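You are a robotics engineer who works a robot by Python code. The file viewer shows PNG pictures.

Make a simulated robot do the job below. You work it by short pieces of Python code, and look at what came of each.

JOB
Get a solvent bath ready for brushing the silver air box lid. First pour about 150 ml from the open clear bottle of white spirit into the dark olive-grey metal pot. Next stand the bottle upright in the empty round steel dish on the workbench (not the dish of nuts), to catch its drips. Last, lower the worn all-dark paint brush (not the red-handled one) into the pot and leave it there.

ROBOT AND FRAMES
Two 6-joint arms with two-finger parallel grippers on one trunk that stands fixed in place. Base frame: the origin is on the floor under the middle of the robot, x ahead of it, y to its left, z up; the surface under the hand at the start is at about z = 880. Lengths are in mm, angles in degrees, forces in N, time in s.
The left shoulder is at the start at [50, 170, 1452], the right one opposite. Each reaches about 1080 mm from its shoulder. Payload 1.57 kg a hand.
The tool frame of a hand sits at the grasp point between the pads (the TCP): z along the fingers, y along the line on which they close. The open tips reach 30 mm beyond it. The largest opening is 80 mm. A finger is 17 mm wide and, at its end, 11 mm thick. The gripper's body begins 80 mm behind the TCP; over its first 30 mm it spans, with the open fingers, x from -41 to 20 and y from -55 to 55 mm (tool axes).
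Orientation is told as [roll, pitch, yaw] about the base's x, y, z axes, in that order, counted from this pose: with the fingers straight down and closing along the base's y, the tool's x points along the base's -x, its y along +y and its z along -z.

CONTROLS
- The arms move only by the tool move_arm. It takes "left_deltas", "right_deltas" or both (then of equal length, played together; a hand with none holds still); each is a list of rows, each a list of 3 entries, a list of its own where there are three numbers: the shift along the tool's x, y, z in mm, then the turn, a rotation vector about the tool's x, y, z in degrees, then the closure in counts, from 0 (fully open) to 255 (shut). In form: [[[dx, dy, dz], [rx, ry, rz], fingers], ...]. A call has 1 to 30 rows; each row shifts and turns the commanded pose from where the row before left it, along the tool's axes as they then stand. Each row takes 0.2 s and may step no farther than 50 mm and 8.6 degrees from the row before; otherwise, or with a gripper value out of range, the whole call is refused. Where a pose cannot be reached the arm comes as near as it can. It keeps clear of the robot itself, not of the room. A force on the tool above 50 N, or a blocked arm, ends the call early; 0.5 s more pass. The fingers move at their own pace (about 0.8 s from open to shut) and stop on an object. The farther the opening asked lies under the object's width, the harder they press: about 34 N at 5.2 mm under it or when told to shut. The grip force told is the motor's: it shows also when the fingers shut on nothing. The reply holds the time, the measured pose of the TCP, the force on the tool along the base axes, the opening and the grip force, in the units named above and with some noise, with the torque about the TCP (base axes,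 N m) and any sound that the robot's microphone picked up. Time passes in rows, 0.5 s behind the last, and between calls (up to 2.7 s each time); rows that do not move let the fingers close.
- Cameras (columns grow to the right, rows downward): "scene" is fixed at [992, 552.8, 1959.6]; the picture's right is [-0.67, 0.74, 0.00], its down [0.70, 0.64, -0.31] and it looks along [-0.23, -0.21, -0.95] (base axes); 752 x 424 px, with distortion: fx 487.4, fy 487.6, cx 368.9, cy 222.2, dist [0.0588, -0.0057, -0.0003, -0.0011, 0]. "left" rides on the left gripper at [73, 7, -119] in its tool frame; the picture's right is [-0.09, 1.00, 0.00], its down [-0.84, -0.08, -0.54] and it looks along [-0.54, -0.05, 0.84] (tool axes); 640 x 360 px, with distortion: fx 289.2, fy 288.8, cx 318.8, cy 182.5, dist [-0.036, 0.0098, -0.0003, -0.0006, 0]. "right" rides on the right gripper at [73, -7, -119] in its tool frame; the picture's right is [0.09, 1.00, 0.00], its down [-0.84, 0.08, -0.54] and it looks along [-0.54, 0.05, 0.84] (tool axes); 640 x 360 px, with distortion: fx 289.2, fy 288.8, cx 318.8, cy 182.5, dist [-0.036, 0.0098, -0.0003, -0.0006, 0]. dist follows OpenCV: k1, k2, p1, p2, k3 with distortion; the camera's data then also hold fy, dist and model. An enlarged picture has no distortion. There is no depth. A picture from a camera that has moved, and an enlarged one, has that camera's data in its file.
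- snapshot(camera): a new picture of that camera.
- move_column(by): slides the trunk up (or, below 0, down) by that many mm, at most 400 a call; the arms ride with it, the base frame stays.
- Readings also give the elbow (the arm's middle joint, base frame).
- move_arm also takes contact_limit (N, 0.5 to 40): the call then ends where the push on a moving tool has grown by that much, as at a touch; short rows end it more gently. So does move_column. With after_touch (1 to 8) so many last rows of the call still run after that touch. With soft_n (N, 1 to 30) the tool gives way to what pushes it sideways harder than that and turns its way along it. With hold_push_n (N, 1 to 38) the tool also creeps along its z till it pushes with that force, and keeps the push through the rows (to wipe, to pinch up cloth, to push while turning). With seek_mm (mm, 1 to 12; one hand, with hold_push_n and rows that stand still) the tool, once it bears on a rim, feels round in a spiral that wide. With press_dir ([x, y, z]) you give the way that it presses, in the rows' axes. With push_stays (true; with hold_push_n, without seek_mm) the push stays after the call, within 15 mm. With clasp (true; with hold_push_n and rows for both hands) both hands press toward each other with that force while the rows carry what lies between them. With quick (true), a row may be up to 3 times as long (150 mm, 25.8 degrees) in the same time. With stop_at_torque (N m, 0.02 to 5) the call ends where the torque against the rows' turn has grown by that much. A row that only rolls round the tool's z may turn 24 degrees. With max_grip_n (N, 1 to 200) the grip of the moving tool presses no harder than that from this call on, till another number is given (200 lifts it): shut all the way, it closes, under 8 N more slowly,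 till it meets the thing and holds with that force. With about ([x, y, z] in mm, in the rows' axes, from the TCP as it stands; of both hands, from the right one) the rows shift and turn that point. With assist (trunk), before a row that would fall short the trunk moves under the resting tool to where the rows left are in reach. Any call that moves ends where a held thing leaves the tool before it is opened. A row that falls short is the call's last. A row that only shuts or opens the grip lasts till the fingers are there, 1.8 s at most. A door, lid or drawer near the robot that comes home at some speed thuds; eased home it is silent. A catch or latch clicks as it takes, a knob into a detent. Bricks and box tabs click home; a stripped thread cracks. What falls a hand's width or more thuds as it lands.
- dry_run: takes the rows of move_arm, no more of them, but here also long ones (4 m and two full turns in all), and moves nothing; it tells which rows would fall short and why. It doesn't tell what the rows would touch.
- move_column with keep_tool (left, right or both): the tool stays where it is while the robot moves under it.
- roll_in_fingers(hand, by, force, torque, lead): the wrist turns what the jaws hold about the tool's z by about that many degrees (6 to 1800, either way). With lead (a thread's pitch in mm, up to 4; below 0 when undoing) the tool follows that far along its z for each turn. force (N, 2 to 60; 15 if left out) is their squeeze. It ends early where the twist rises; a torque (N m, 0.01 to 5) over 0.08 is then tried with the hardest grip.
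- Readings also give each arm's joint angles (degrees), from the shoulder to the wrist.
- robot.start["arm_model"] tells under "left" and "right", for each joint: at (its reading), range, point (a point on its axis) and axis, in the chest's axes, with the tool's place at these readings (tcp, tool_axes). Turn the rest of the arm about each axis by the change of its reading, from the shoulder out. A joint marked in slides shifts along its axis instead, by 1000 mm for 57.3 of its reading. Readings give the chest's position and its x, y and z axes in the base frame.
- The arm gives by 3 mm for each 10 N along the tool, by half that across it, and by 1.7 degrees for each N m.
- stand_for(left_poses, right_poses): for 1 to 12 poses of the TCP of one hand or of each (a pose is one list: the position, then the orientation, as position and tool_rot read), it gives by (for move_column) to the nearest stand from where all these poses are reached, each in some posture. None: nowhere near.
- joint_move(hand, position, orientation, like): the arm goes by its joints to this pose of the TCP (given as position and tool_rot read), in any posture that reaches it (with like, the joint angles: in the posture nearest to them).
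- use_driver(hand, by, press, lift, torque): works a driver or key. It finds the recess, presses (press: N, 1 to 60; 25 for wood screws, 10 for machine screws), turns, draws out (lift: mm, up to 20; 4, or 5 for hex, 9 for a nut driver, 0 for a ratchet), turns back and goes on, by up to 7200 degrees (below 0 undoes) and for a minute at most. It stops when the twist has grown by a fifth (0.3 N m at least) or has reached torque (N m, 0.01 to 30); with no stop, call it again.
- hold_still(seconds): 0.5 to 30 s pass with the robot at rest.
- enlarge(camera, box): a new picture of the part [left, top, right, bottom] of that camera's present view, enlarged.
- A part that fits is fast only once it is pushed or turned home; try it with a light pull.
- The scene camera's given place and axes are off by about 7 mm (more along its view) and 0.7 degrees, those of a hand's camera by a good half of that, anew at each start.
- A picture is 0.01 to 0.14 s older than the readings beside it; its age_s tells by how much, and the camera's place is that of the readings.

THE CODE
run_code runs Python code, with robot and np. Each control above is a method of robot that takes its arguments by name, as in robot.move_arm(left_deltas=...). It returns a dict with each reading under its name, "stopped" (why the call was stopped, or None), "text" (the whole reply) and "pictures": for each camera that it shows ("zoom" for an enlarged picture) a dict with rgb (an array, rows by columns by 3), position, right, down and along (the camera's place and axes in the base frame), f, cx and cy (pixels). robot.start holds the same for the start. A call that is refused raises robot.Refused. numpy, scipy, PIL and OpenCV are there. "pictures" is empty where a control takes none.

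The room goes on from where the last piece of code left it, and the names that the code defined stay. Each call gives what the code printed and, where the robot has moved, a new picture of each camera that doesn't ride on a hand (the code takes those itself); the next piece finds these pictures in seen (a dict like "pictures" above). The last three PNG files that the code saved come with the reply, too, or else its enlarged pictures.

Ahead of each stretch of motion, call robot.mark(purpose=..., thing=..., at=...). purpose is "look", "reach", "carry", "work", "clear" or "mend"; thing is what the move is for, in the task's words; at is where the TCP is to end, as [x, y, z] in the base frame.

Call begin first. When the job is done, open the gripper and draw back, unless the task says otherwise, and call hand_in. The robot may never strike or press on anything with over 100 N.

Request:
begin()

```text
The code runs in /workdir/runs/start0.
time: 0.0
left_position: [414.1, 507.3, 1230.1]
left_tool_rot: [0.1, 0.0, 0.0]
left_force: [-0.6, 0.0, 0.1]
left_wrist_torque: [-0.02, -0.01, -0.01]
left_finger_gap: 80.3
left_grasp_force: 0.0
left_joint angles: [42.7, 0.0, 2.7, 2.7, 0.0, -90.0, -42.7]
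left_elbow: [340.5, 438.6, 1452.8]
right_position: [779.3, 62.7, 1229.0]
right_tool_rot: [-0.1, 0.1, 0.0]
right_force: [-0.4, -0.1, 0.3]
right_wrist_torque: [0.04, 0.03, -0.01]
right_finger_gap: 79.9
right_grasp_force: 0.1
right_joint angles: [-17.6, 0.0, 9.2, 11.7, 0.0, -90.0, 17.6]
right_elbow: [683.1, 33.2, 1452.1]
trunk travel left (down, up): [-957.0, 13.0]
chest position: [2.6, 1.5, 1451.4]
chest axes: [[1.0, 0.0, -0.0012], [0.0, 1.0, -0.0009], [0.0012, 0.0009, 1.0]]
at 0 s; pictures: scene
```

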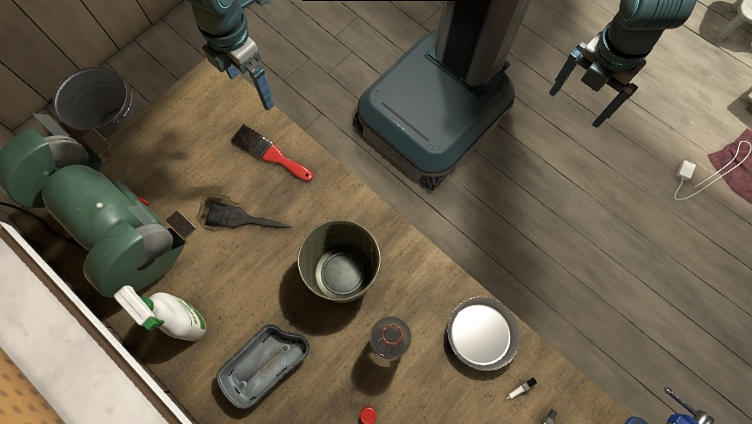

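```python
import numpy as np, cv2
from PIL import Image
print(robot.start.keys())
for k,v in robot.start.items():
    if k not in ('pictures','text'): print(k,v)
sc=robot.start['pictures']['scene']
print({k:v for k,v in sc.items() if k!='rgb'})
def save(p,name,scale=1):
    im=Image.fromarray(p['rgb'])
    if scale!=1: im=im.resize((int(im.width*scale),int(im.height*scale)),Image.LANCZOS)
    im.save(name)
L=robot.snapshot(camera='left')['pictures']['left']
R=robot.snapshot(camera='right')['pictures']['right']
save(sc,'sc.png',2);save(L,'L.png',2);save(R,'R.png',2)
```

```text
dict_keys(['stopped', 'text', 'time', 'left_position', 'left_tool_rot', 'left_force', 'left_wrist_torque', 'left_finger_gap', 'left_grasp_force', 'left_joint angles', 'left_elbow', 'right_position', 'right_tool_rot', 'right_force', 'right_wrist_torque', 'right_finger_gap', 'right_grasp_force', 'right_joint angles', 'right_elbow', 'trunk travel left (down, up)', 'chest position', 'chest axes', 'pictures', 'arm_model'])
stopped None
time 0.0
left_position [414.1, 507.3, 1230.1]
left_tool_rot [0.1, 0.0, 0.0]
left_force [-0.6, 0.0, 0.1]
left_wrist_torque [-0.02, -0.01, -0.01]
left_finger_gap 80.3
left_grasp_force 0.0
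left_joint angles [42.7, 0.0, 2.7, 2.7, 0.0, -90.0, -42.7]
left_elbow [340.5, 438.6, 1452.8]
right_position [779.3, 62.7, 1229.0]
right_tool_rot [-0.1, 0.1, 0.0]
right_force [-0.4, -0.1, 0.3]
right_wrist_torque [0.04, 0.03, -0.01]
right_finger_gap 79.9
right_grasp_force 0.1
right_joint angles [-17.6, 0.0, 9.2, 11.7, 0.0, -90.0, 17.6]
right_elbow [683.1, 33.2, 1452.1]
trunk travel left (down, up) [-957.0, 13.0]
chest position [2.6, 1.5, 1451.4]
chest axes [[1.0, 0.0, -0.0012], [0.0, 1.0, -0.0009], [0.0012, 0.0009, 1.0]]
arm_model {'left': {'at': [42.68, 0.01, 2.7, 2.7, 0.0, -89.95, -42.67], 'range': [[-107.0, 107.0], [0.0, 0.0], [0.0, 14.0], [0.0, 14.0], [-164.0, 164.0], [-115.0, 115.0], [-172.0, 172.0]], 'point': [[48.4, 168.9, -109.1], [48.2, 168.8, 0.9], [288.7, 390.5, 1.4], [338.0, 435.9, 1.5], [338.0, 435.9, 1.5], [411.5, 503.7, 1.7], [411.6, 503.8, -63.3]], 'axis': [[-0.0012, -0.0009, 1.0], [0.0, 0.0, 0.0], [0.7352, 0.6779, 0.0015], [0.7352, 0.6779, 0.0015], [-0.7352, -0.6779, -0.0015], [0.6779, -0.7352, 0.0002], [-0.0018, -0.0014, 1.0]], 'slides': [False, False, True, True, False, False, False], 'tcp': [411.9, 504.0, -218.3], 'tool_axes': [[-1.0, -0.0002, -0.0018], [-0.0002, 1.0, 0.0014], [0.0018, 0.0014, -1.0]]}, 'right': {'at': [-17.62, 0.01, 9.18, 11.68, -0.01, -89.99, 17.62], 'range': [[-107.0, 107.0], [0.0, 0.0], [0.0, 14.0], [0.0, 14.0], [-164.0, 164.0], [-115.0, 115.0], [-172.0, 172.0]], 'point': [[48.4, -171.1, -109.4], [48.2, -171.2, 0.6], [467.7, -38.0, 1.3], [681.1, 29.8, 1.6], [681.1, 29.8, 1.6], [776.4, 60.0, 1.7], [776.5, 60.1, -63.3]], 'axis': [[0.0012, 0.0009, -1.0], [0.0, 0.0, 0.0], [0.9531, 0.3027, 0.0014], [0.9531, 0.3027, 0.0014], [0.9531, 0.3027, 0.0014], [0.3027, -0.9531, -0.0003], [0.0014, 0.0008, -1.0]], 'slides': [False, False, True, True,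 False, False, False], 'tcp': [776.7, 60.2, -218.3], 'tool_axes': [[-1.0, 0.0, -0.0014], [0.0, 1.0, 0.0008], [0.0014, 0.0008, -1.0]]}}
{'position': array([ 992. ,  552.8, 1959.6]), 'right': array([-0.6707,  0.7418,  0.    ]), 'down': array([ 0.7048,  0.6373, -0.3117]), 'along': array([-0.2312, -0.209 , -0.9502]), 'f': 487.4, 'cx': 368.9, 'cy': 222.2, 'fy': 487.6, 'dist': array([ 0.0588, -0.0057, -0.0003, -0.0011,  0.    ]), 'model': 'radial', 'age_s': 0.044}
at 0 s; pictures: sc.png, L.png, R.png
```

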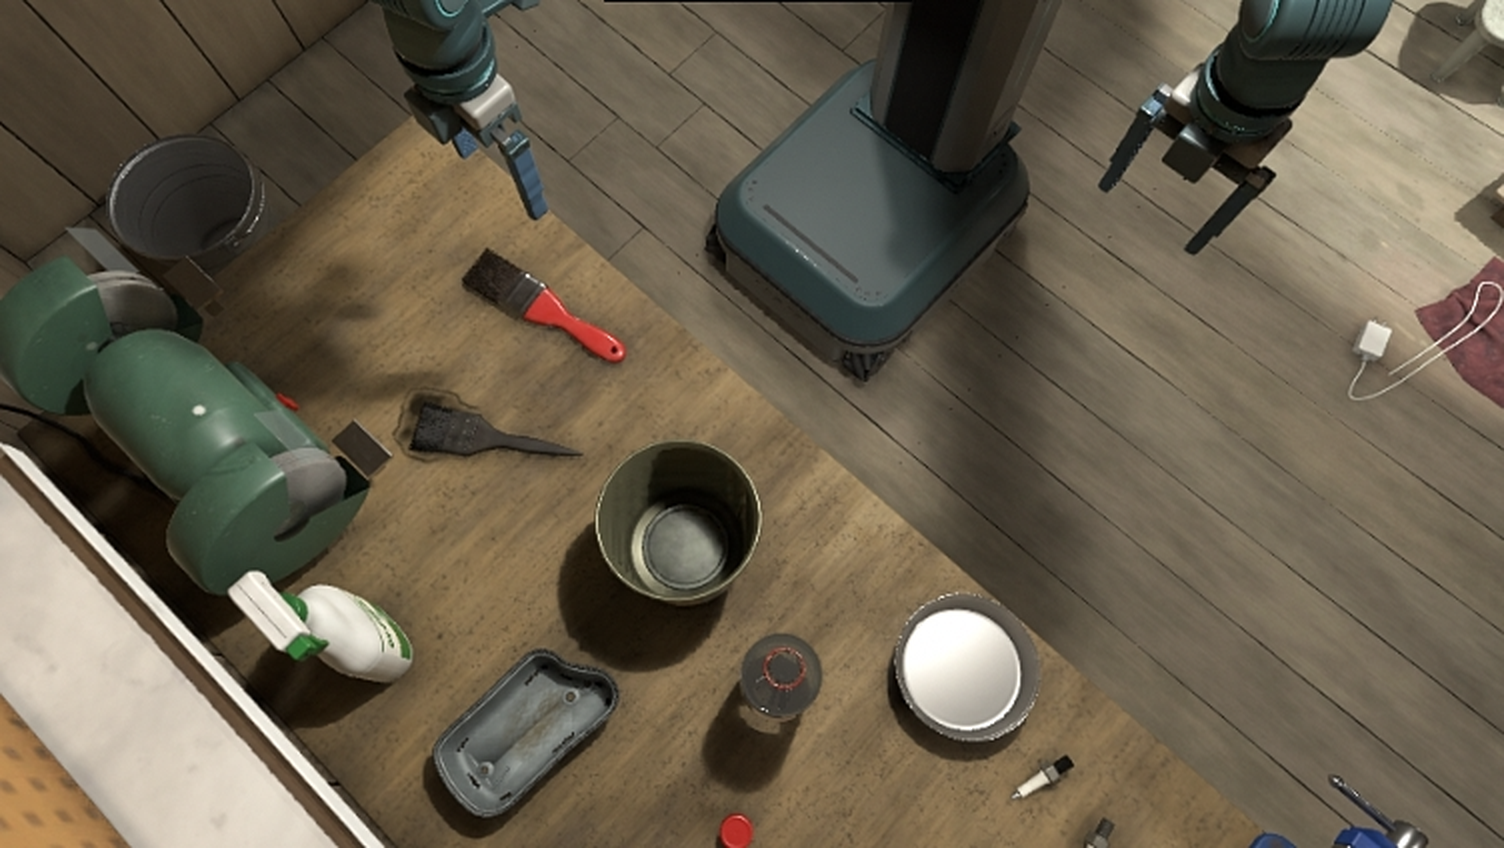

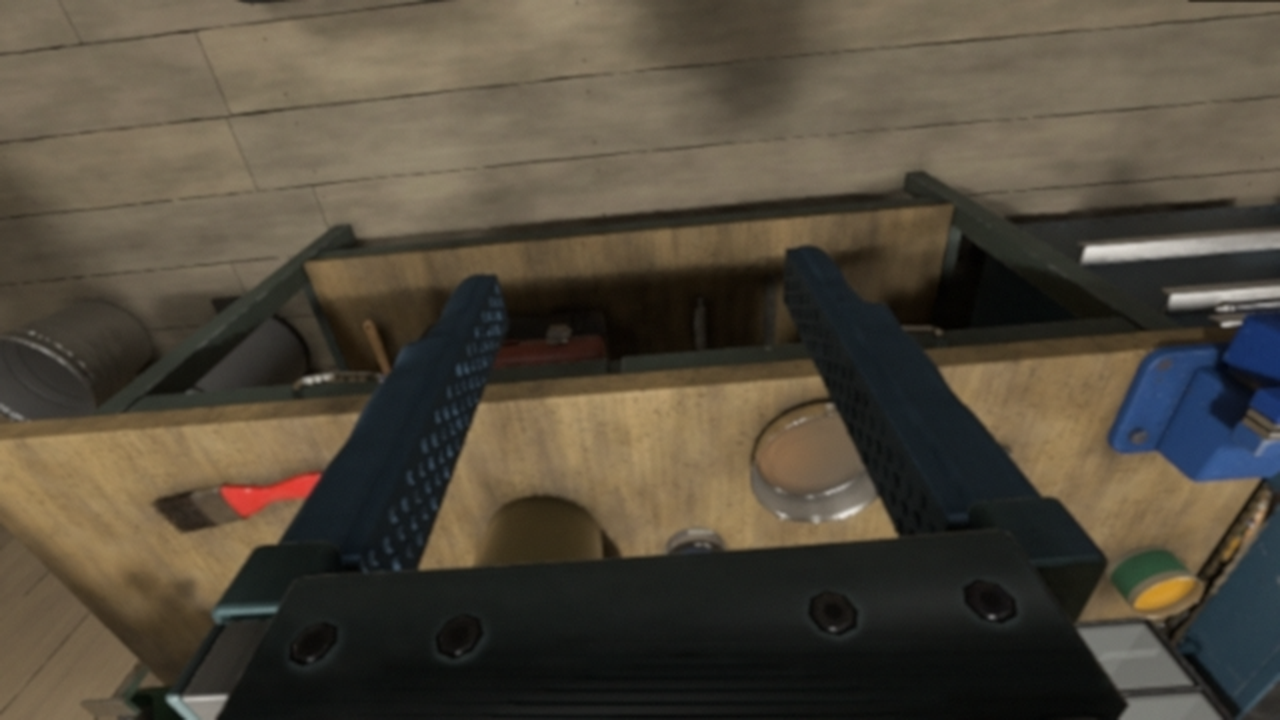

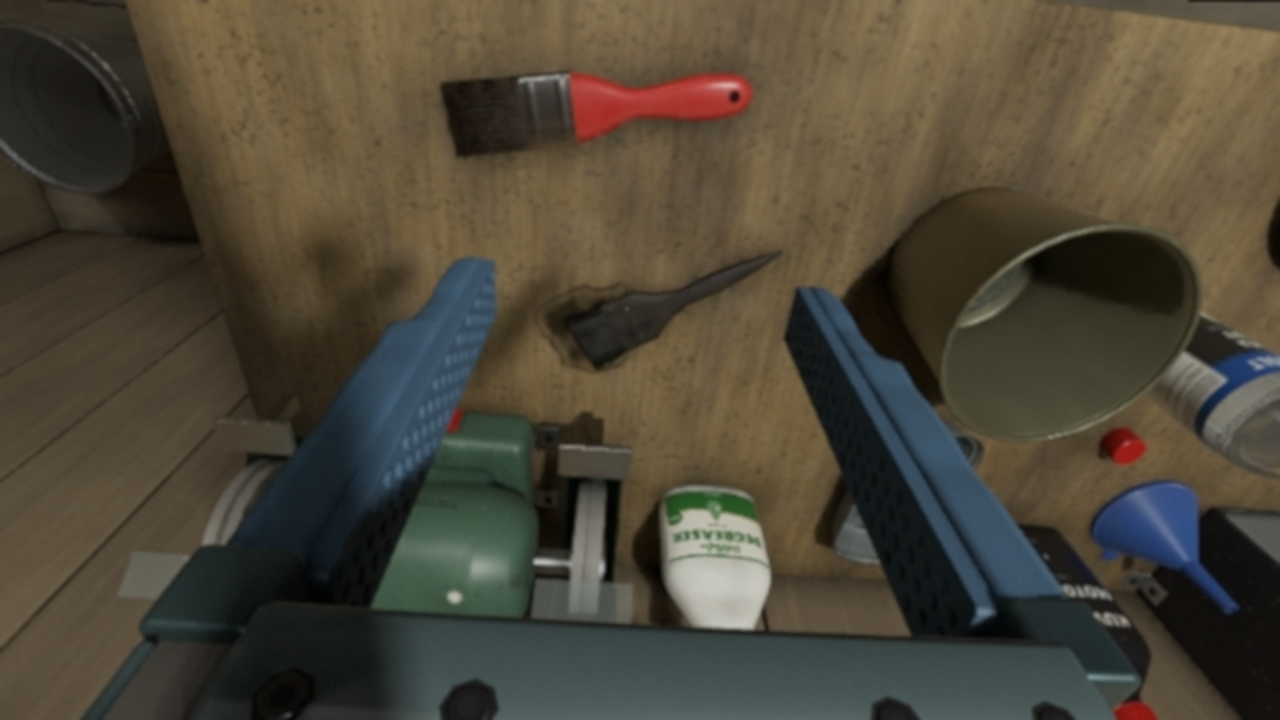

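```python
Z1=robot.enlarge(camera='scene',box=[340,290,460,400])['pictures']['zoom']
Z2=robot.enlarge(camera='scene',box=[280,205,400,325])['pictures']['zoom']
Z3=robot.enlarge(camera='scene',box=[185,170,305,260])['pictures']['zoom']
for n,z in (('Z1',Z1),('Z2',Z2),('Z3',Z3)):
    print(z['rgb'].shape,{k:v for k,v in z.items() if k!='rgb'}); save(z,n+'.png')
print({k:v for k,v in R.items() if k!='rgb'})
print({k:v for k,v in L.items() if k!='rgb'})
```

```text
(421, 752, 3) {'position': array([ 992. ,  552.8, 1959.6]), 'right': array([-0.6707,  0.7418,  0.    ]), 'down': array([ 0.7048,  0.6373, -0.3117]), 'along': array([-0.2312, -0.209 , -0.9502]), 'f': 1883.7, 'cx': 255.9, 'cy': -261.2, 'age_s': 0.044}
(421, 752, 3) {'position': array([ 992. ,  552.8, 1959.6]), 'right': array([-0.6707,  0.7418,  0.    ]), 'down': array([ 0.7048,  0.6373, -0.3117]), 'along': array([-0.2312, -0.209 , -0.9502]), 'f': 1712.6, 'cx': 477.0, 'cy': 60.3, 'age_s': 0.044}
(421, 752, 3) {'position': array([ 992. ,  552.8, 1959.6]), 'right': array([-0.6707,  0.7418,  0.    ]), 'down': array([ 0.7048,  0.6373, -0.3117]), 'along': array([-0.2312, -0.209 , -0.9502]), 'f': 2284.4, 'cx': 952.3, 'cy': 243.8, 'age_s': 0.044}
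{'position': array([ 706.7,   55.6, 1349.7]), 'right': array([-9.210e-02,  9.957e-01, -8.000e-04]), 'down': array([0.8371, 0.0779, 0.5416]), 'along': array([ 0.5393,  0.0492, -0.8407]), 'f': 289.2, 'cx': 318.8, 'cy': 182.5, 'fy': 288.8, 'dist': array([-0.036 ,  0.0098, -0.0003, -0.0006,  0.    ]), 'model': 'radial', 'age_s': 0.044}
{'position': array([ 342.4,  512.7, 1350.8]), 'right': array([ 9.420e-02,  9.956e-01, -3.000e-04]), 'down': array([ 0.8375, -0.0791,  0.5407]), 'along': array([ 0.5383, -0.0512, -0.8412]), 'f': 289.2, 'cx': 318.8, 'cy': 182.5, 'fy': 288.8, 'dist': array([-0.036 ,  0.0098, -0.0003, -0.0006,  0.    ]), 'model': 'radial', 'age_s': 0.033}
at 0 s; pictures: Z1.png, Z2.png, Z3.png
```

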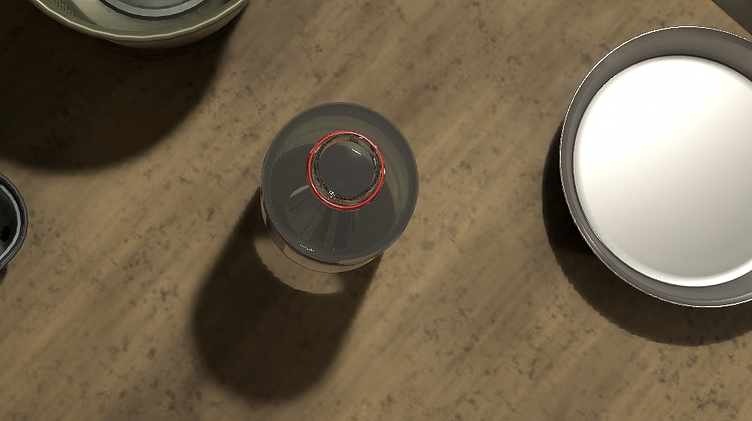

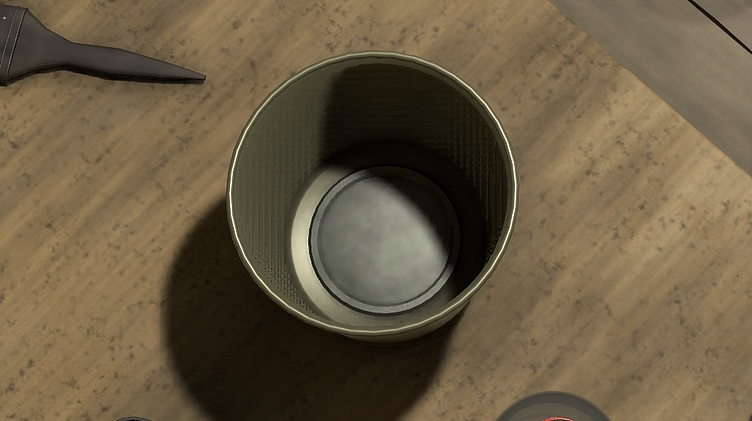

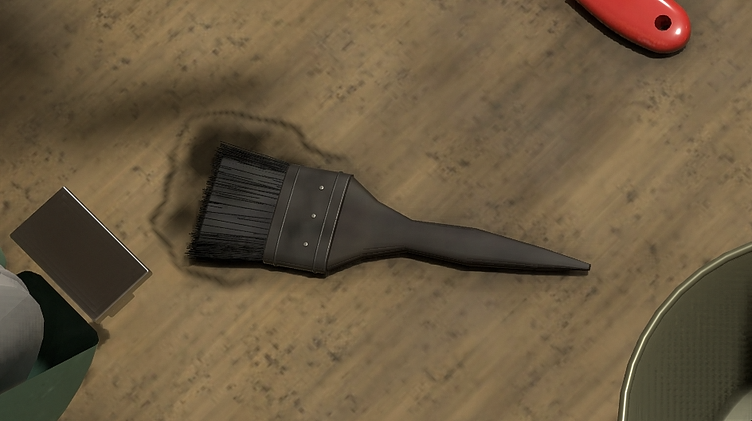

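```python
ZR1=robot.enlarge(camera='right',box=[430,80,640,250])['pictures']['zoom']
ZR2=robot.enlarge(camera='right',box=[260,100,410,200])['pictures']['zoom']
ZL1=robot.enlarge(camera='left',box=[220,180,460,300])['pictures']['zoom']
for n,z in (('Z1',ZR1),('Z2',ZR2),('Z3',ZL1)):
    print(z['rgb'].shape,{k:v for k,v in z.items() if k!='rgb'}); save(z,n+'.png',2)
```

```text
(358, 640, 3) {'position': array([ 706.7,   55.6, 1349.7]), 'right': array([-9.210e-02,  9.957e-01, -8.000e-04]), 'down': array([0.8371, 0.0779, 0.5416]), 'along': array([ 0.5393,  0.0492, -0.8407]), 'f': 588.8, 'cx': -46.0, 'cy': 215.8, 'age_s': 0.044}
(358, 640, 3) {'position': array([ 706.7,   55.6, 1349.7]), 'right': array([-9.210e-02,  9.957e-01, -8.000e-04]), 'down': array([0.8371, 0.0779, 0.5416]), 'along': array([ 0.5393,  0.0492, -0.8407]), 'f': 1029.0, 'cx': 261.6, 'cy': 295.7, 'age_s': 0.044}
(358, 640, 3) {'position': array([ 342.4,  512.7, 1350.8]), 'right': array([ 9.420e-02,  9.956e-01, -3.000e-04]), 'down': array([ 0.8375, -0.0791,  0.5407]), 'along': array([ 0.5383, -0.0512, -0.8412]), 'f': 761.4, 'cx': 262.5, 'cy': 25.2, 'age_s': 0.033}
at 0 s; pictures: Z1.png, Z2.png, Z3.png
```

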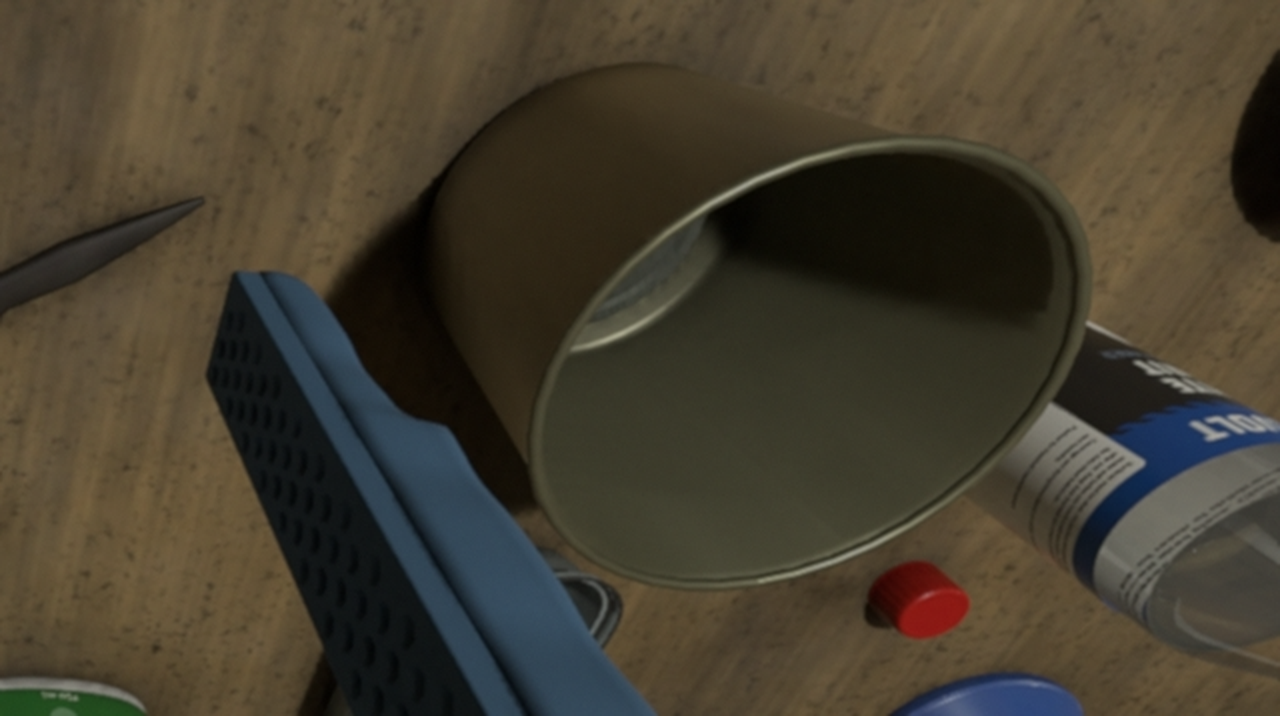

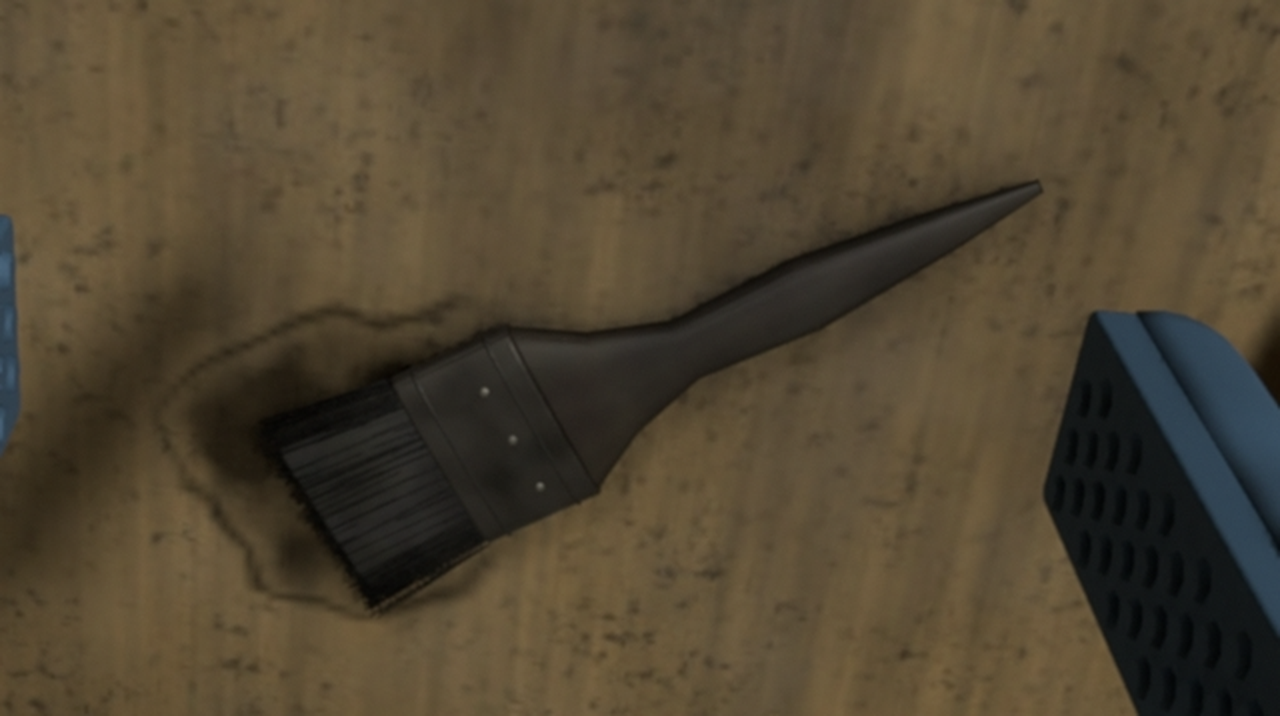

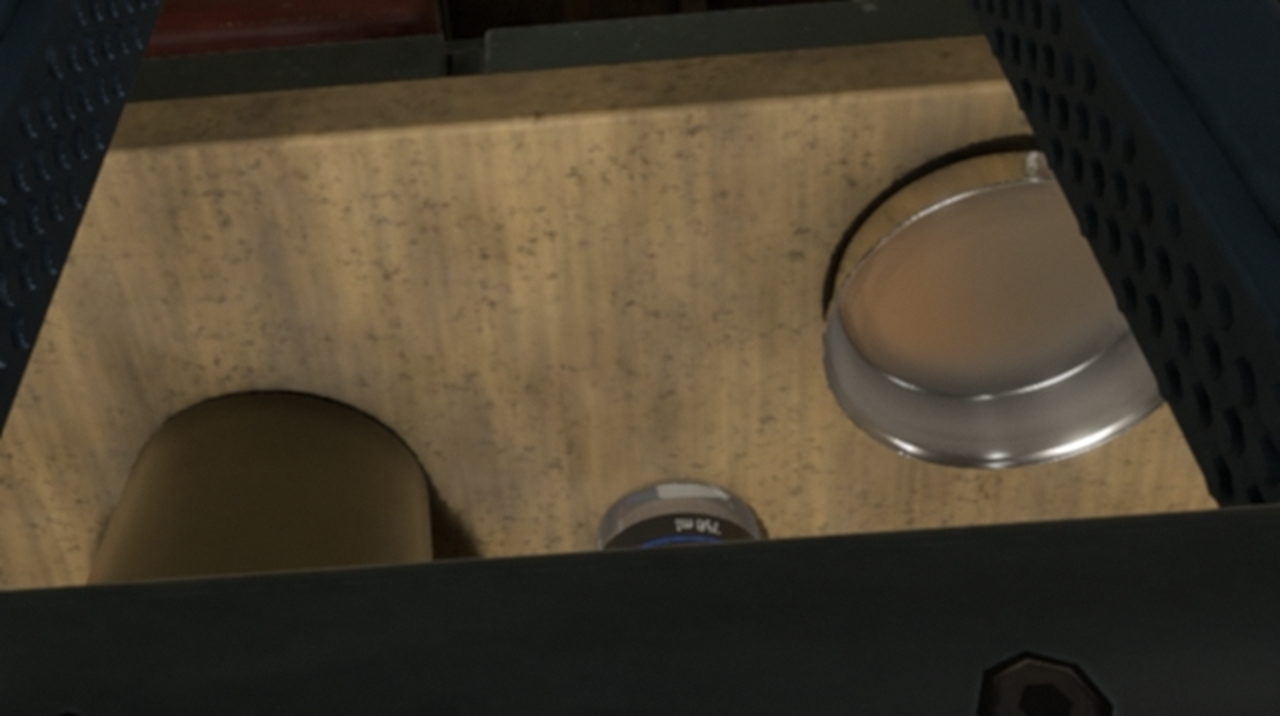

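```python
from scipy.spatial.transform import Rotation as Rot
from scipy.optimize import least_squares
def ray(p,u,v):
    fx=p['f'];fy=p.get('fy',fx)
    if 'dist' in p:
        K=np.array([[fx,0,p['cx']],[0,fy,p['cy']],[0,0,1.]])
        x,y=cv2.undistortPoints(np.array([[[u,v]]],float),K,np.array(p['dist']))[0,0]
    else:
        x,y=(u-p['cx'])/fx,(v-p['cy'])/fy
    d=np.array(p['along'])+x*np.array(p['right'])+y*np.array(p['down'])
    return np.array(p['position'],float),d/np.linalg.norm(d)
def onz(p,u,v,z):
    o,d=ray(p,u,v); return o+d*(z-o[2])/d[2]
def proj(p,P):
    P=np.atleast_2d(P)-np.array(p['position'])
    c=np.stack([P@np.array(p['right']),P@np.array(p['down']),P@np.array(p['along'])],1)
    x=c[:,0]/c[:,2];y=c[:,1]/c[:,2]
    if 'dist' in p:
        k1,k2,p1,p2,k3=p['dist'];r2=x*x+y*y;f=1+k1*r2+k2*r2*r2+k3*r2**3
        x,y=x*f+2*p1*x*y+p2*(r2+2*x*x),y*f+p1*(r2+2*y*y)+2*p2*x*y
    return np.stack([x*p['f']+p['cx'],y*p.get('fy',p['f'])+p['cy']],1)
def tri(*obs):
    A=np.zeros((3,3));b=np.zeros(3);rs=[]
    for p,u,v in obs:
        o,d=ray(p,u,v);M=np.eye(3)-np.outer(d,d);A+=M;b+=M@o;rs.append((o,M))
    X=np.linalg.solve(A,b)
    return X.round(1),[round(float(np.linalg.norm(M@(X-o))),1) for o,M in rs]
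print('tip',tri((Z3,590,267),(ZR2,1040/2,186/2)))
print('rivet1',tri((Z3,322,187),(ZR2,485/2,391/2)))
print('rivet2',tri((Z3,314,215),(ZR2,513/2,439/2)))
print('rivet3',tri((Z3,305.5,244),(ZR2,540/2,486/2)))
print('red hole',tri((Z3,663,23),(R,734/2,97/2)))
print('cap',tri((sc,368,415.5),(ZR1,925/2,610/2)))
def circ(p,pts,z):
    P=np.array([onz(p,u,v,z)[:2] for u,v in pts])
    A=np.c_[2*P,np.ones(len(P))];s=np.linalg.lstsq(A,(P**2).sum(1),rcond=None)[0]
    r=np.sqrt(s[2]+s[0]**2+s[1]**2)
    return s[:2].round(1),round(r,1),np.round(np.std(np.linalg.norm(P-s[:2],axis=1)),2)
potS=[(227,195),(373,51),(519,190),(373,337),(270,90),(476,92),(478,293),(268,294)]
potR=[(u/2,v/2) for u,v in [(528,450),(720,589),(1091,270),(920,136),(700,203),(590,303),(950,503),(1050,403),(590,562)]]
for z in range(1000,1100,10):
    print(z,circ(Z2,potS,z),circ(ZR1,potR,z))
```

```text
tip (array([866.8, 193.5, 902.7]), [6.8, 6.8])
rivet1 (array([925.2,  71.5, 915.5]), [6.3, 6.3])
rivet2 (array([937.5,  79.1, 915.3]), [6.2, 6.2])
rivet3 (array([950.3,  86.7, 914.6]), [6.1, 6.1])
red hole (array([753.5, 132.3, 908.7]), [7.6, 7.6])
cap (array([1041.7,  589.8,  911.1]), [4.5, 4.5])
1000 (array([856.9, 349.8]), np.float64(84.4), np.float64(0.74)) (array([885.7, 380.3]), np.float64(89.5), np.float64(0.41))
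1010 (array([858.4, 351.9]), np.float64(83.5), np.float64(0.73)) (array([880.6, 371. ]), np.float64(87.0), np.float64(0.4))
1020 (array([859.8, 354. ]), np.float64(82.6), np.float64(0.72)) (array([875.5, 361.7]), np.float64(84.4), np.float64(0.39))
1030 (array([861.2, 356.1]), np.float64(81.8), np.float64(0.72)) (array([870.4, 352.5]), np.float64(81.9), np.float64(0.38))
1040 (array([862.6, 358.2]), np.float64(80.9), np.float64(0.71)) (array([865.2, 343.2]), np.float64(79.3), np.float64(0.37))
1050 (array([864. , 360.3]), np.float64(80.0), np.float64(0.7)) (array([860.1, 333.9]), np.float64(76.7), np.float64(0.35))
1060 (array([865.4, 362.5]), np.float64(79.1), np.float64(0.69)) (array([855. , 324.6]), np.float64(74.2), np.float64(0.34))
1070 (array([866.8, 364.6]), np.float64(78.2), np.float64(0.69)) (array([849.9, 315.3]), np.float64(71.6), np.float64(0.33))
1080 (array([868.2, 366.7]), np.float64(77.4), np.float64(0.68)) (array([844.8, 306. ]), np.float64(69.1), np.float64(0.32))
1090 (array([869.6, 368.8]), np.float64(76.5), np.float64(0.67)) (array([839.6, 296.7]), np.float64(66.5), np.float64(0.31))
at 0 s; pictures: none, as the robot has not moved
```

```python
def ortho(p,z,x0=560,x1=1200,y0=-200,y1=900,res=1.0):
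    xs=np.arange(x0,x1,res);ys=np.arange(y0,y1,res)
    X,Y=np.meshgrid(xs,ys,indexing='ij')
    uv=proj(p,np.c_[X.ravel(),Y.ravel(),np.full(X.size,z)]).astype(np.float32)
    return cv2.remap(p['rgb'],uv[:,0].reshape(X.shape),uv[:,1].reshape(X.shape),cv2.INTER_CUBIC)
for n,p in (('o1',sc),('o2',R),('o3',L)):
    Image.fromarray(ortho(p,880)).save(n+'.png')
```

```text
at 0 s; pictures: o1.png, o2.png, o3.png
```

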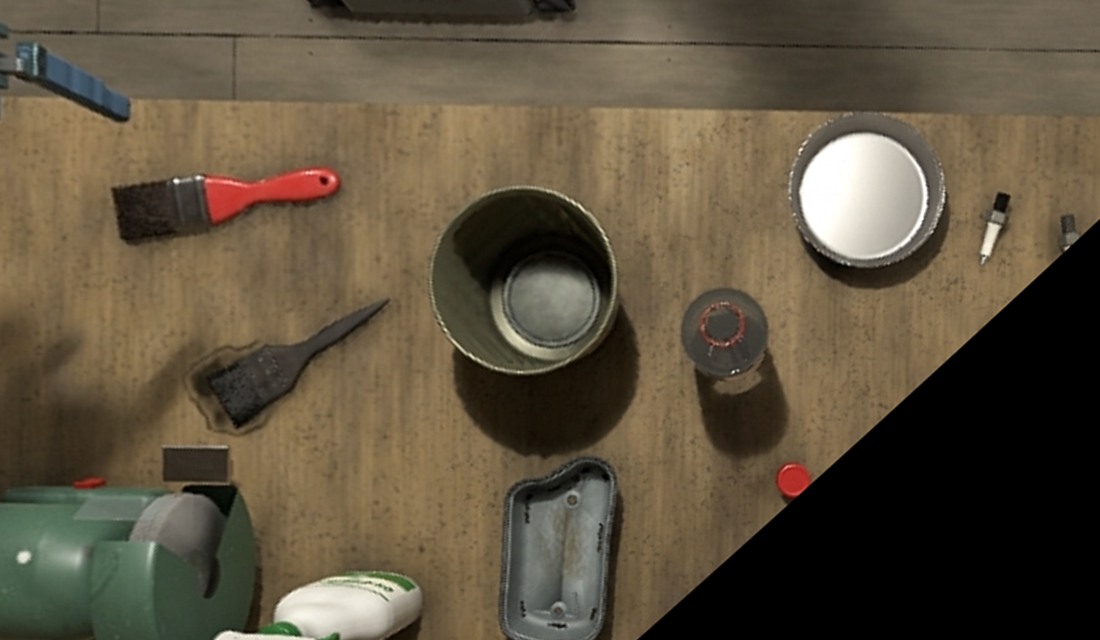

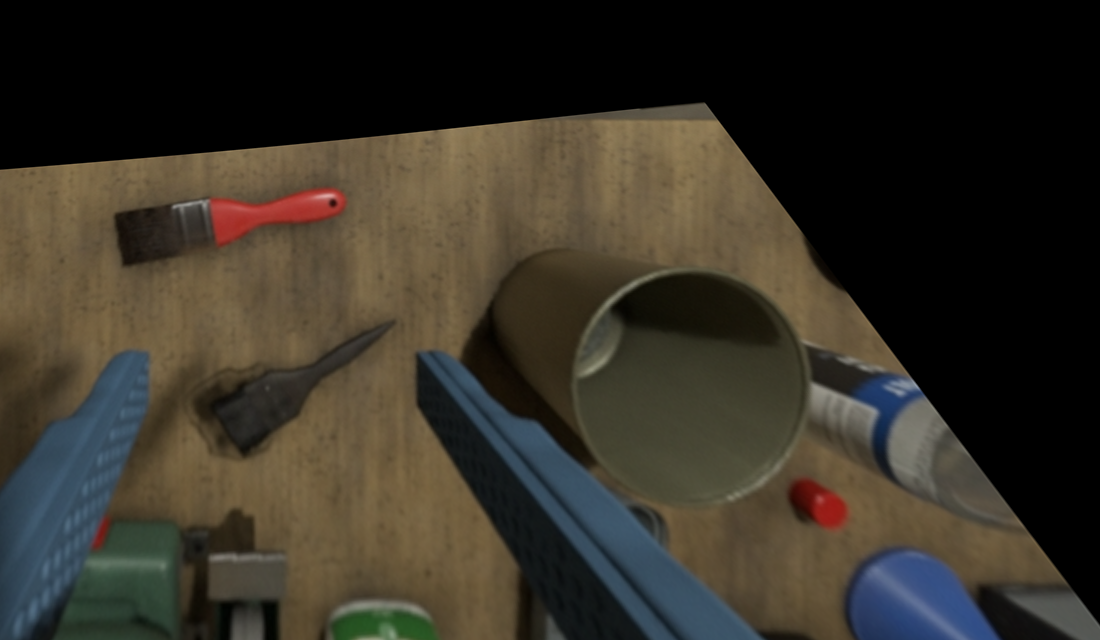

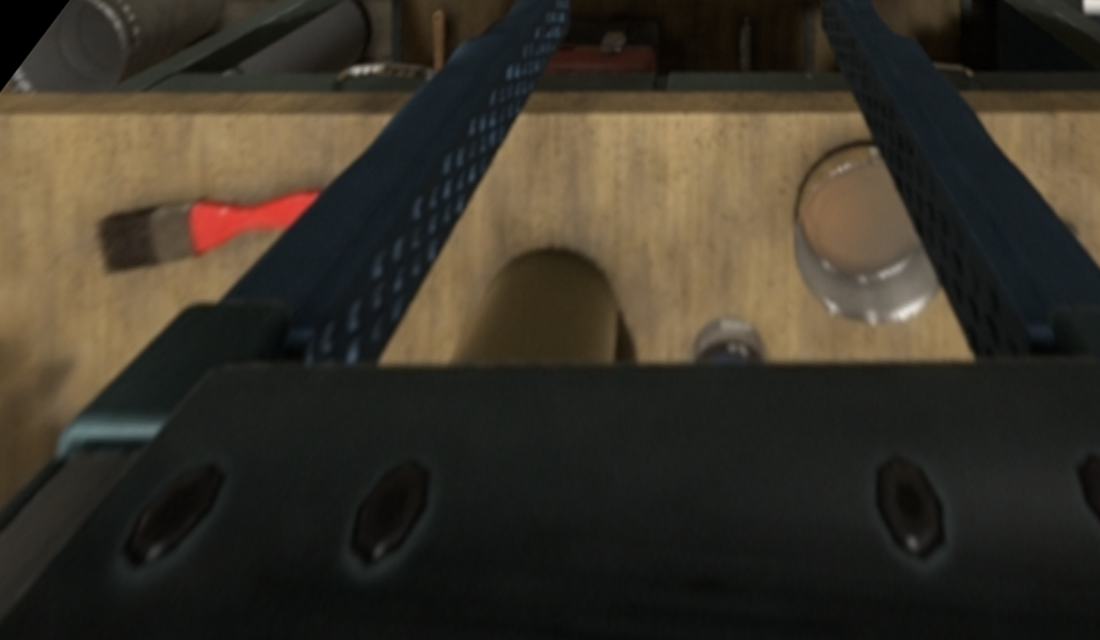

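```python
def tiles(cam,boxes):
    return [robot.enlarge(camera=cam,box=list(b))['pictures']['zoom'] for b in boxes]
def grid(x0,y0,x1,y1,w,h):
    return [(x,y,x+w,y+h) for y in range(y0,y1-h+1,h-6) for x in range(x0,x1-w+1,w-8)]
Ts=tiles('scene',[(x,y,x+188,y+106) for y in (60,150,240,318) for x in (90,250,410,564)])
Tr=tiles('right',[(x,y,x+213,y+120) for y in (0,105,210) for x in (40,235,427)])
Tl=tiles('left',[(x,y,x+213,y+120) for y in (170,) for x in (0,150,300,427)])
X0,X1,Y0,Y1,RES=640,1150,-200,900,0.7
def mosaic(T,z=880):
    xs=np.arange(X0,X1,RES);ys=np.arange(Y0,Y1,RES)
    X,Y=np.meshgrid(xs,ys,indexing='ij');P=np.c_[X.ravel(),Y.ravel(),np.full(X.size,z)]
    out=np.zeros(X.shape+(3,),np.uint8)
    for p in T:
        uv=proj(p,P).astype(np.float32);u=uv[:,0].reshape(X.shape);v=uv[:,1].reshape(X.shape)
        h,w=p['rgb'].shape[:2];m=(u>2)&(u<w-3)&(v>2)&(v<h-3)
        im=cv2.remap(p['rgb'],u,v,cv2.INTER_LINEAR);out[m]=im[m]
    return out
Ms,Mr,Ml=mosaic(Ts),mosaic(Tr),mosaic(Tl)
for n,p in (('o1',Ms),('o2',Mr),('o3',Ml)): Image.fromarray(p).save(n+'.png')
```

```text
at 0 s; pictures: o1.png, o2.png, o3.png
```

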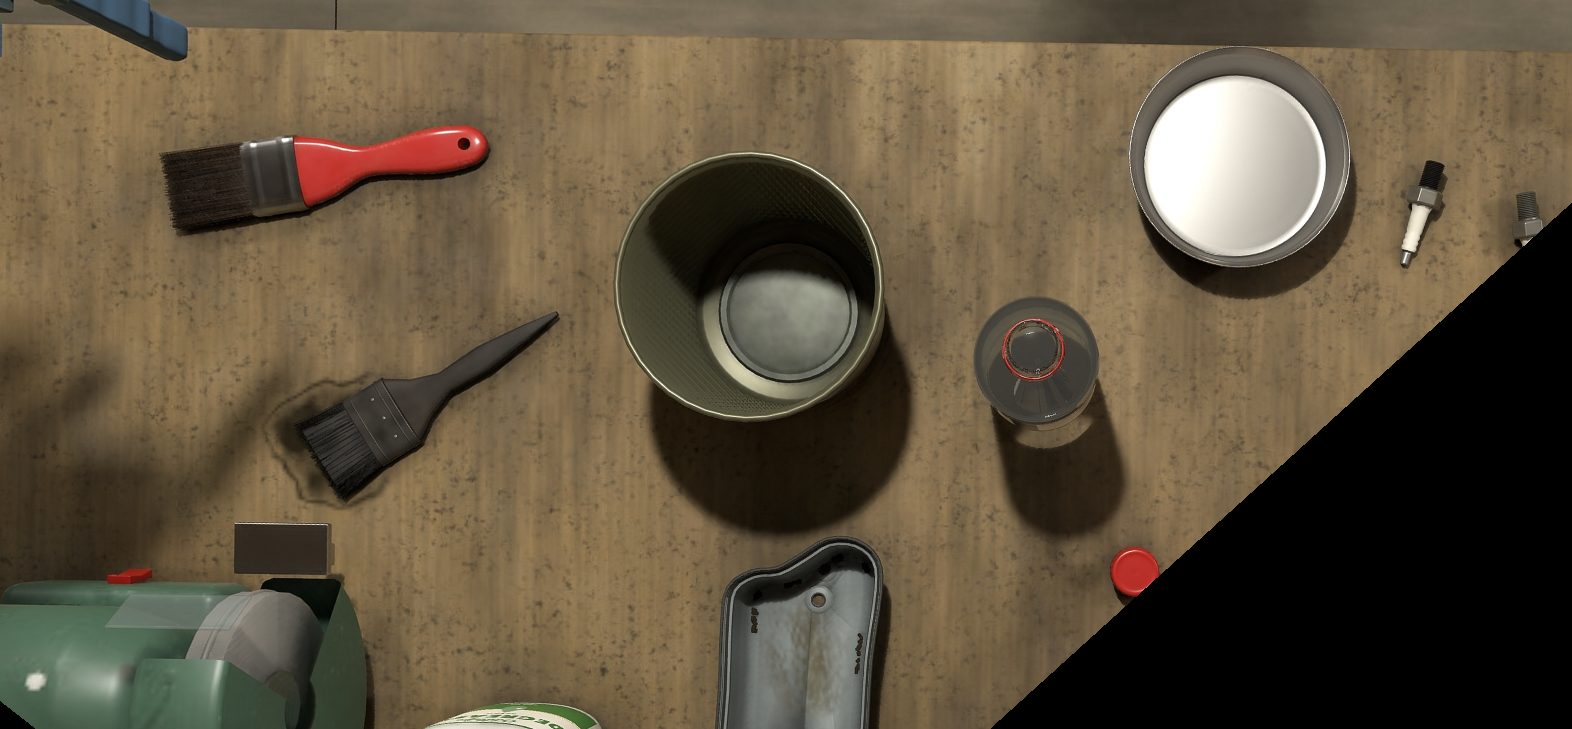

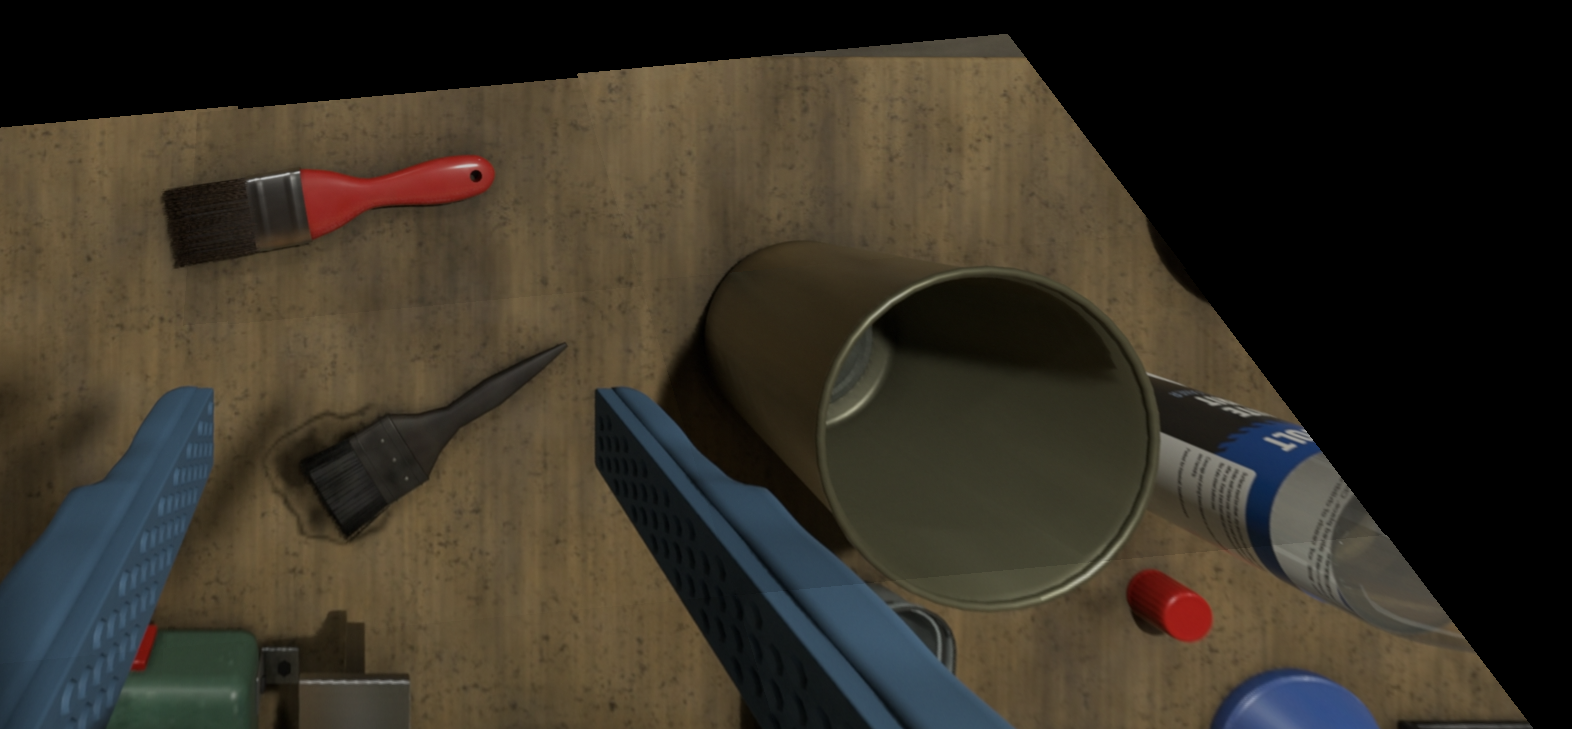

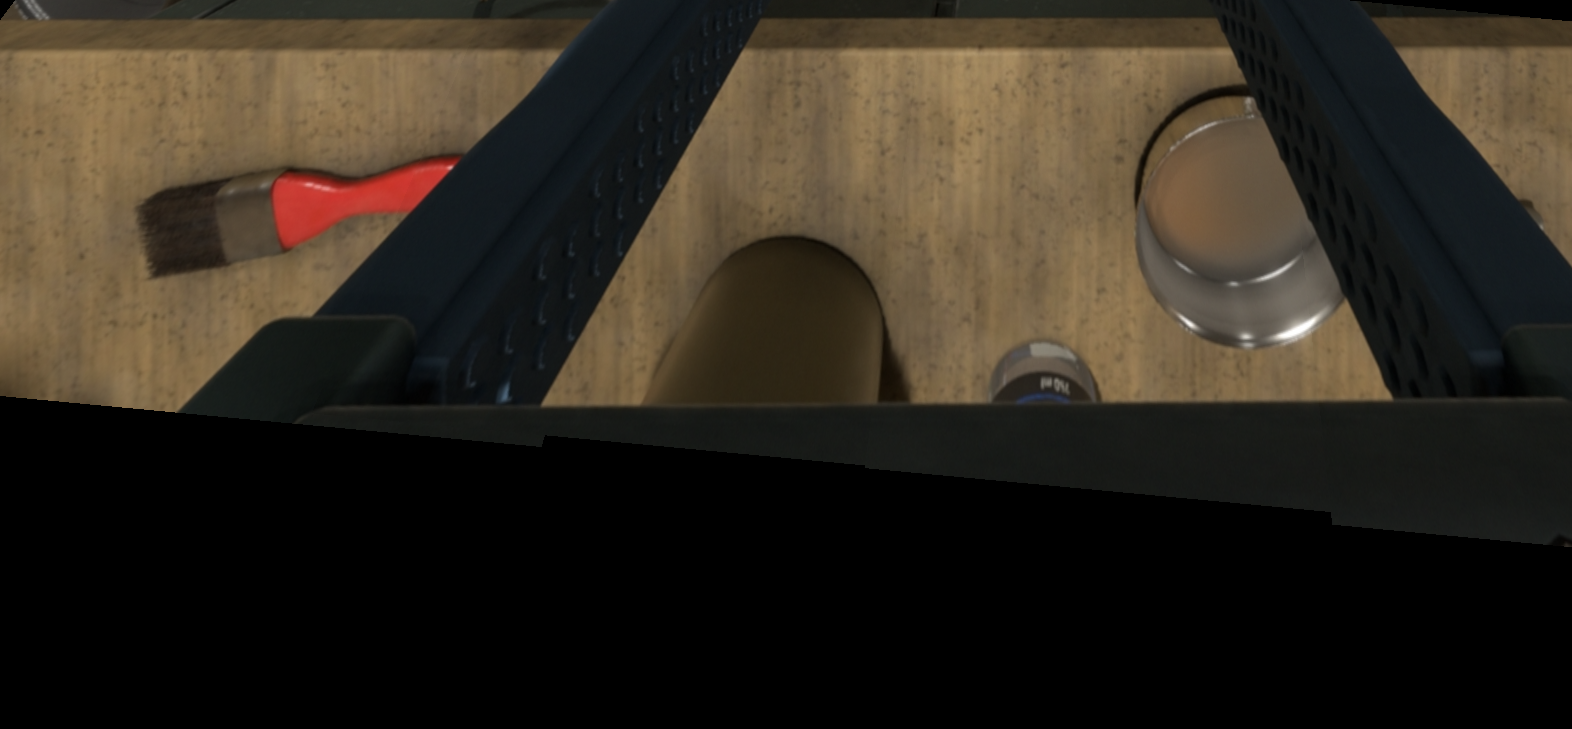

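```python
def hp(M):
    g=cv2.cvtColor(M,cv2.COLOR_RGB2GRAY).astype(np.float32)
    g=np.log(g+8)
    return cv2.GaussianBlur(g,(0,0),1.2)-cv2.GaussianBlur(g,(0,0),6)
def woodmask(M):
    hsv=cv2.cvtColor(cv2.GaussianBlur(M,(0,0),2),cv2.COLOR_RGB2HSV)
    return (hsv[...,0]>12)&(hsv[...,0]<24)&(hsv[...,1]>80)&(hsv[...,2]>70)
def match(A,B,step=35,h=28,s=50,th=0.5):
    a,b=hp(A),hp(B);ma=woodmask(A);out=[]
    for i in range(h,a.shape[0]-h,step):
        for j in range(h,a.shape[1]-h,step):
            if ma[i-h:i+h,j-h:j+h].mean()<0.995: continue
            i0,j0=max(0,i-h-s),max(0,j-h-s)
            r=cv2.matchTemplate(b[i0:i+h+s,j0:j+h+s],a[i-h:i+h,j-h:j+h],cv2.TM_CCOEFF_NORMED)
            _,m,_,(x,y)=cv2.minMaxLoc(r)
            if m>th and 0<x<r.shape[1]-1 and 0<y<r.shape[0]-1:
                dx=0.5*(r[y,x-1]-r[y,x+1])/(r[y,x-1]-2*m+r[y,x+1]);dy=0.5*(r[y-1,x]-r[y+1,x])/(r[y-1,x]-2*m+r[y+1,x])
                out.append((X0+i*RES,Y0+j*RES,X0+(i0+y+dy+h)*RES,Y0+(j0+x+dx+h)*RES,m))
    return np.array(out)
mr=match(Mr,Ms);ml=match(Ml,Ms)
np.set_printoptions(suppress=True,precision=2,linewidth=150)
for m in (mr,ml):
    print(len(m));print(np.c_[m[:,:2],m[:,2:4]-m[:,:2],m[:,4]][::max(1,len(m)//15)])
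F1=robot.enlarge(camera='scene',box=[535,40,660,135])['pictures']['zoom']
F2=robot.enlarge(camera='scene',box=[190,30,315,120])['pictures']['zoom']
def toolR(rpy):
    return Rot.from_euler('xyz',rpy,degrees=True).as_matrix()@np.diag([-1.,1,-1])
def draw(p,pts,name,scale=2):
    im=cv2.resize(p['rgb'],None,fx=scale,fy=scale,interpolation=cv2.INTER_CUBIC)
    for u,v in proj(p,np.array(pts)):
        if abs(u)<1e4 and abs(v)<1e4: cv2.circle(im,(int((u+.5)*scale),int((v+.5)*scale)),2,(255,0,255),-1)
    Image.fromarray(im).save(name)
def tips(pos,rpy,gap=80):
    Rm=toolR(rpy);return [np.array(pos)+Rm@np.array([a,s*(gap/2+b),30]) for s in(-1,1) for a in(-8.5,8.5) for b in (0,11)]
s0=robot.start
draw(F1,tips(s0['left_position'],s0['left_tool_rot']),'o1.png')
draw(F2,tips(s0['right_position'],s0['right_tool_rot']),'o2.png')
draw(R,tips(s0['right_position'],s0['right_tool_rot']),'o3.png')
```

```text
156
[[ 708.6   309.6   -14.78   -1.74    0.65]
 [ 733.1   187.1   -16.67   -0.83    0.98]
 [ 733.1   432.1   -13.13   -3.34    0.97]
 [ 757.6   236.1   -16.34   -1.68    0.9 ]
 [ 782.1  -131.4   -21.99    3.36    0.97]
 [ 782.1   554.6   -11.8    -5.17    0.86]
 [ 806.6   505.6   -12.88   -5.3     0.85]
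 [ 831.1   138.1   -18.82   -1.2     0.94]
 [ 855.6   -57.9   -22.39    1.67    0.88]
 [ 855.6   603.6   -12.4    -7.54    0.9 ]
 [ 880.1    40.1   -21.36   -0.22    0.94]
 [ 929.1   187.1   -19.67   -3.15    0.95]
 [1027.1    89.1   -23.51   -2.49    0.93]
 [1051.6   162.6   -23.16   -4.09    0.97]
 [1076.1   236.1   -22.78   -5.8     0.94]
 [1100.6   579.1     9.89   31.5     0.71]]
116
[[ 684.1  -180.4   -18.17    9.15    0.52]
 [ 684.1    89.1   -12.59    5.57    0.81]
 [ 684.1   530.1    -4.39    2.84    0.79]
 [ 708.6   -33.4   -18.16    6.93    0.96]
 [ 708.6   334.1   -10.52    3.07    0.75]
 [ 708.6   505.6    -7.11    2.7     0.94]
 [ 733.1  -155.9   -20.97    8.95    0.96]
 [ 733.1    15.6   -18.13    6.25    0.59]
 [ 733.1   432.1    -8.79    2.42    0.94]
 [ 757.6  -180.4   -21.28    9.16    0.95]
 [ 757.6   505.6    -6.89    1.96    0.95]
 [ 782.1   456.6    -8.1     1.89    0.93]
 [ 806.6  -131.4   -20.95    8.19    0.94]
 [ 831.1  -180.4   -22.06    8.98    0.92]
 [ 831.1   554.6    -5.86    1.01    0.92]
 [ 855.6   456.6    -7.92    1.02    0.93]
 [ 880.1   -82.4   -20.38    6.67    0.95]]
at 0 s; pictures: o1.png, o2.png, o3.png
```

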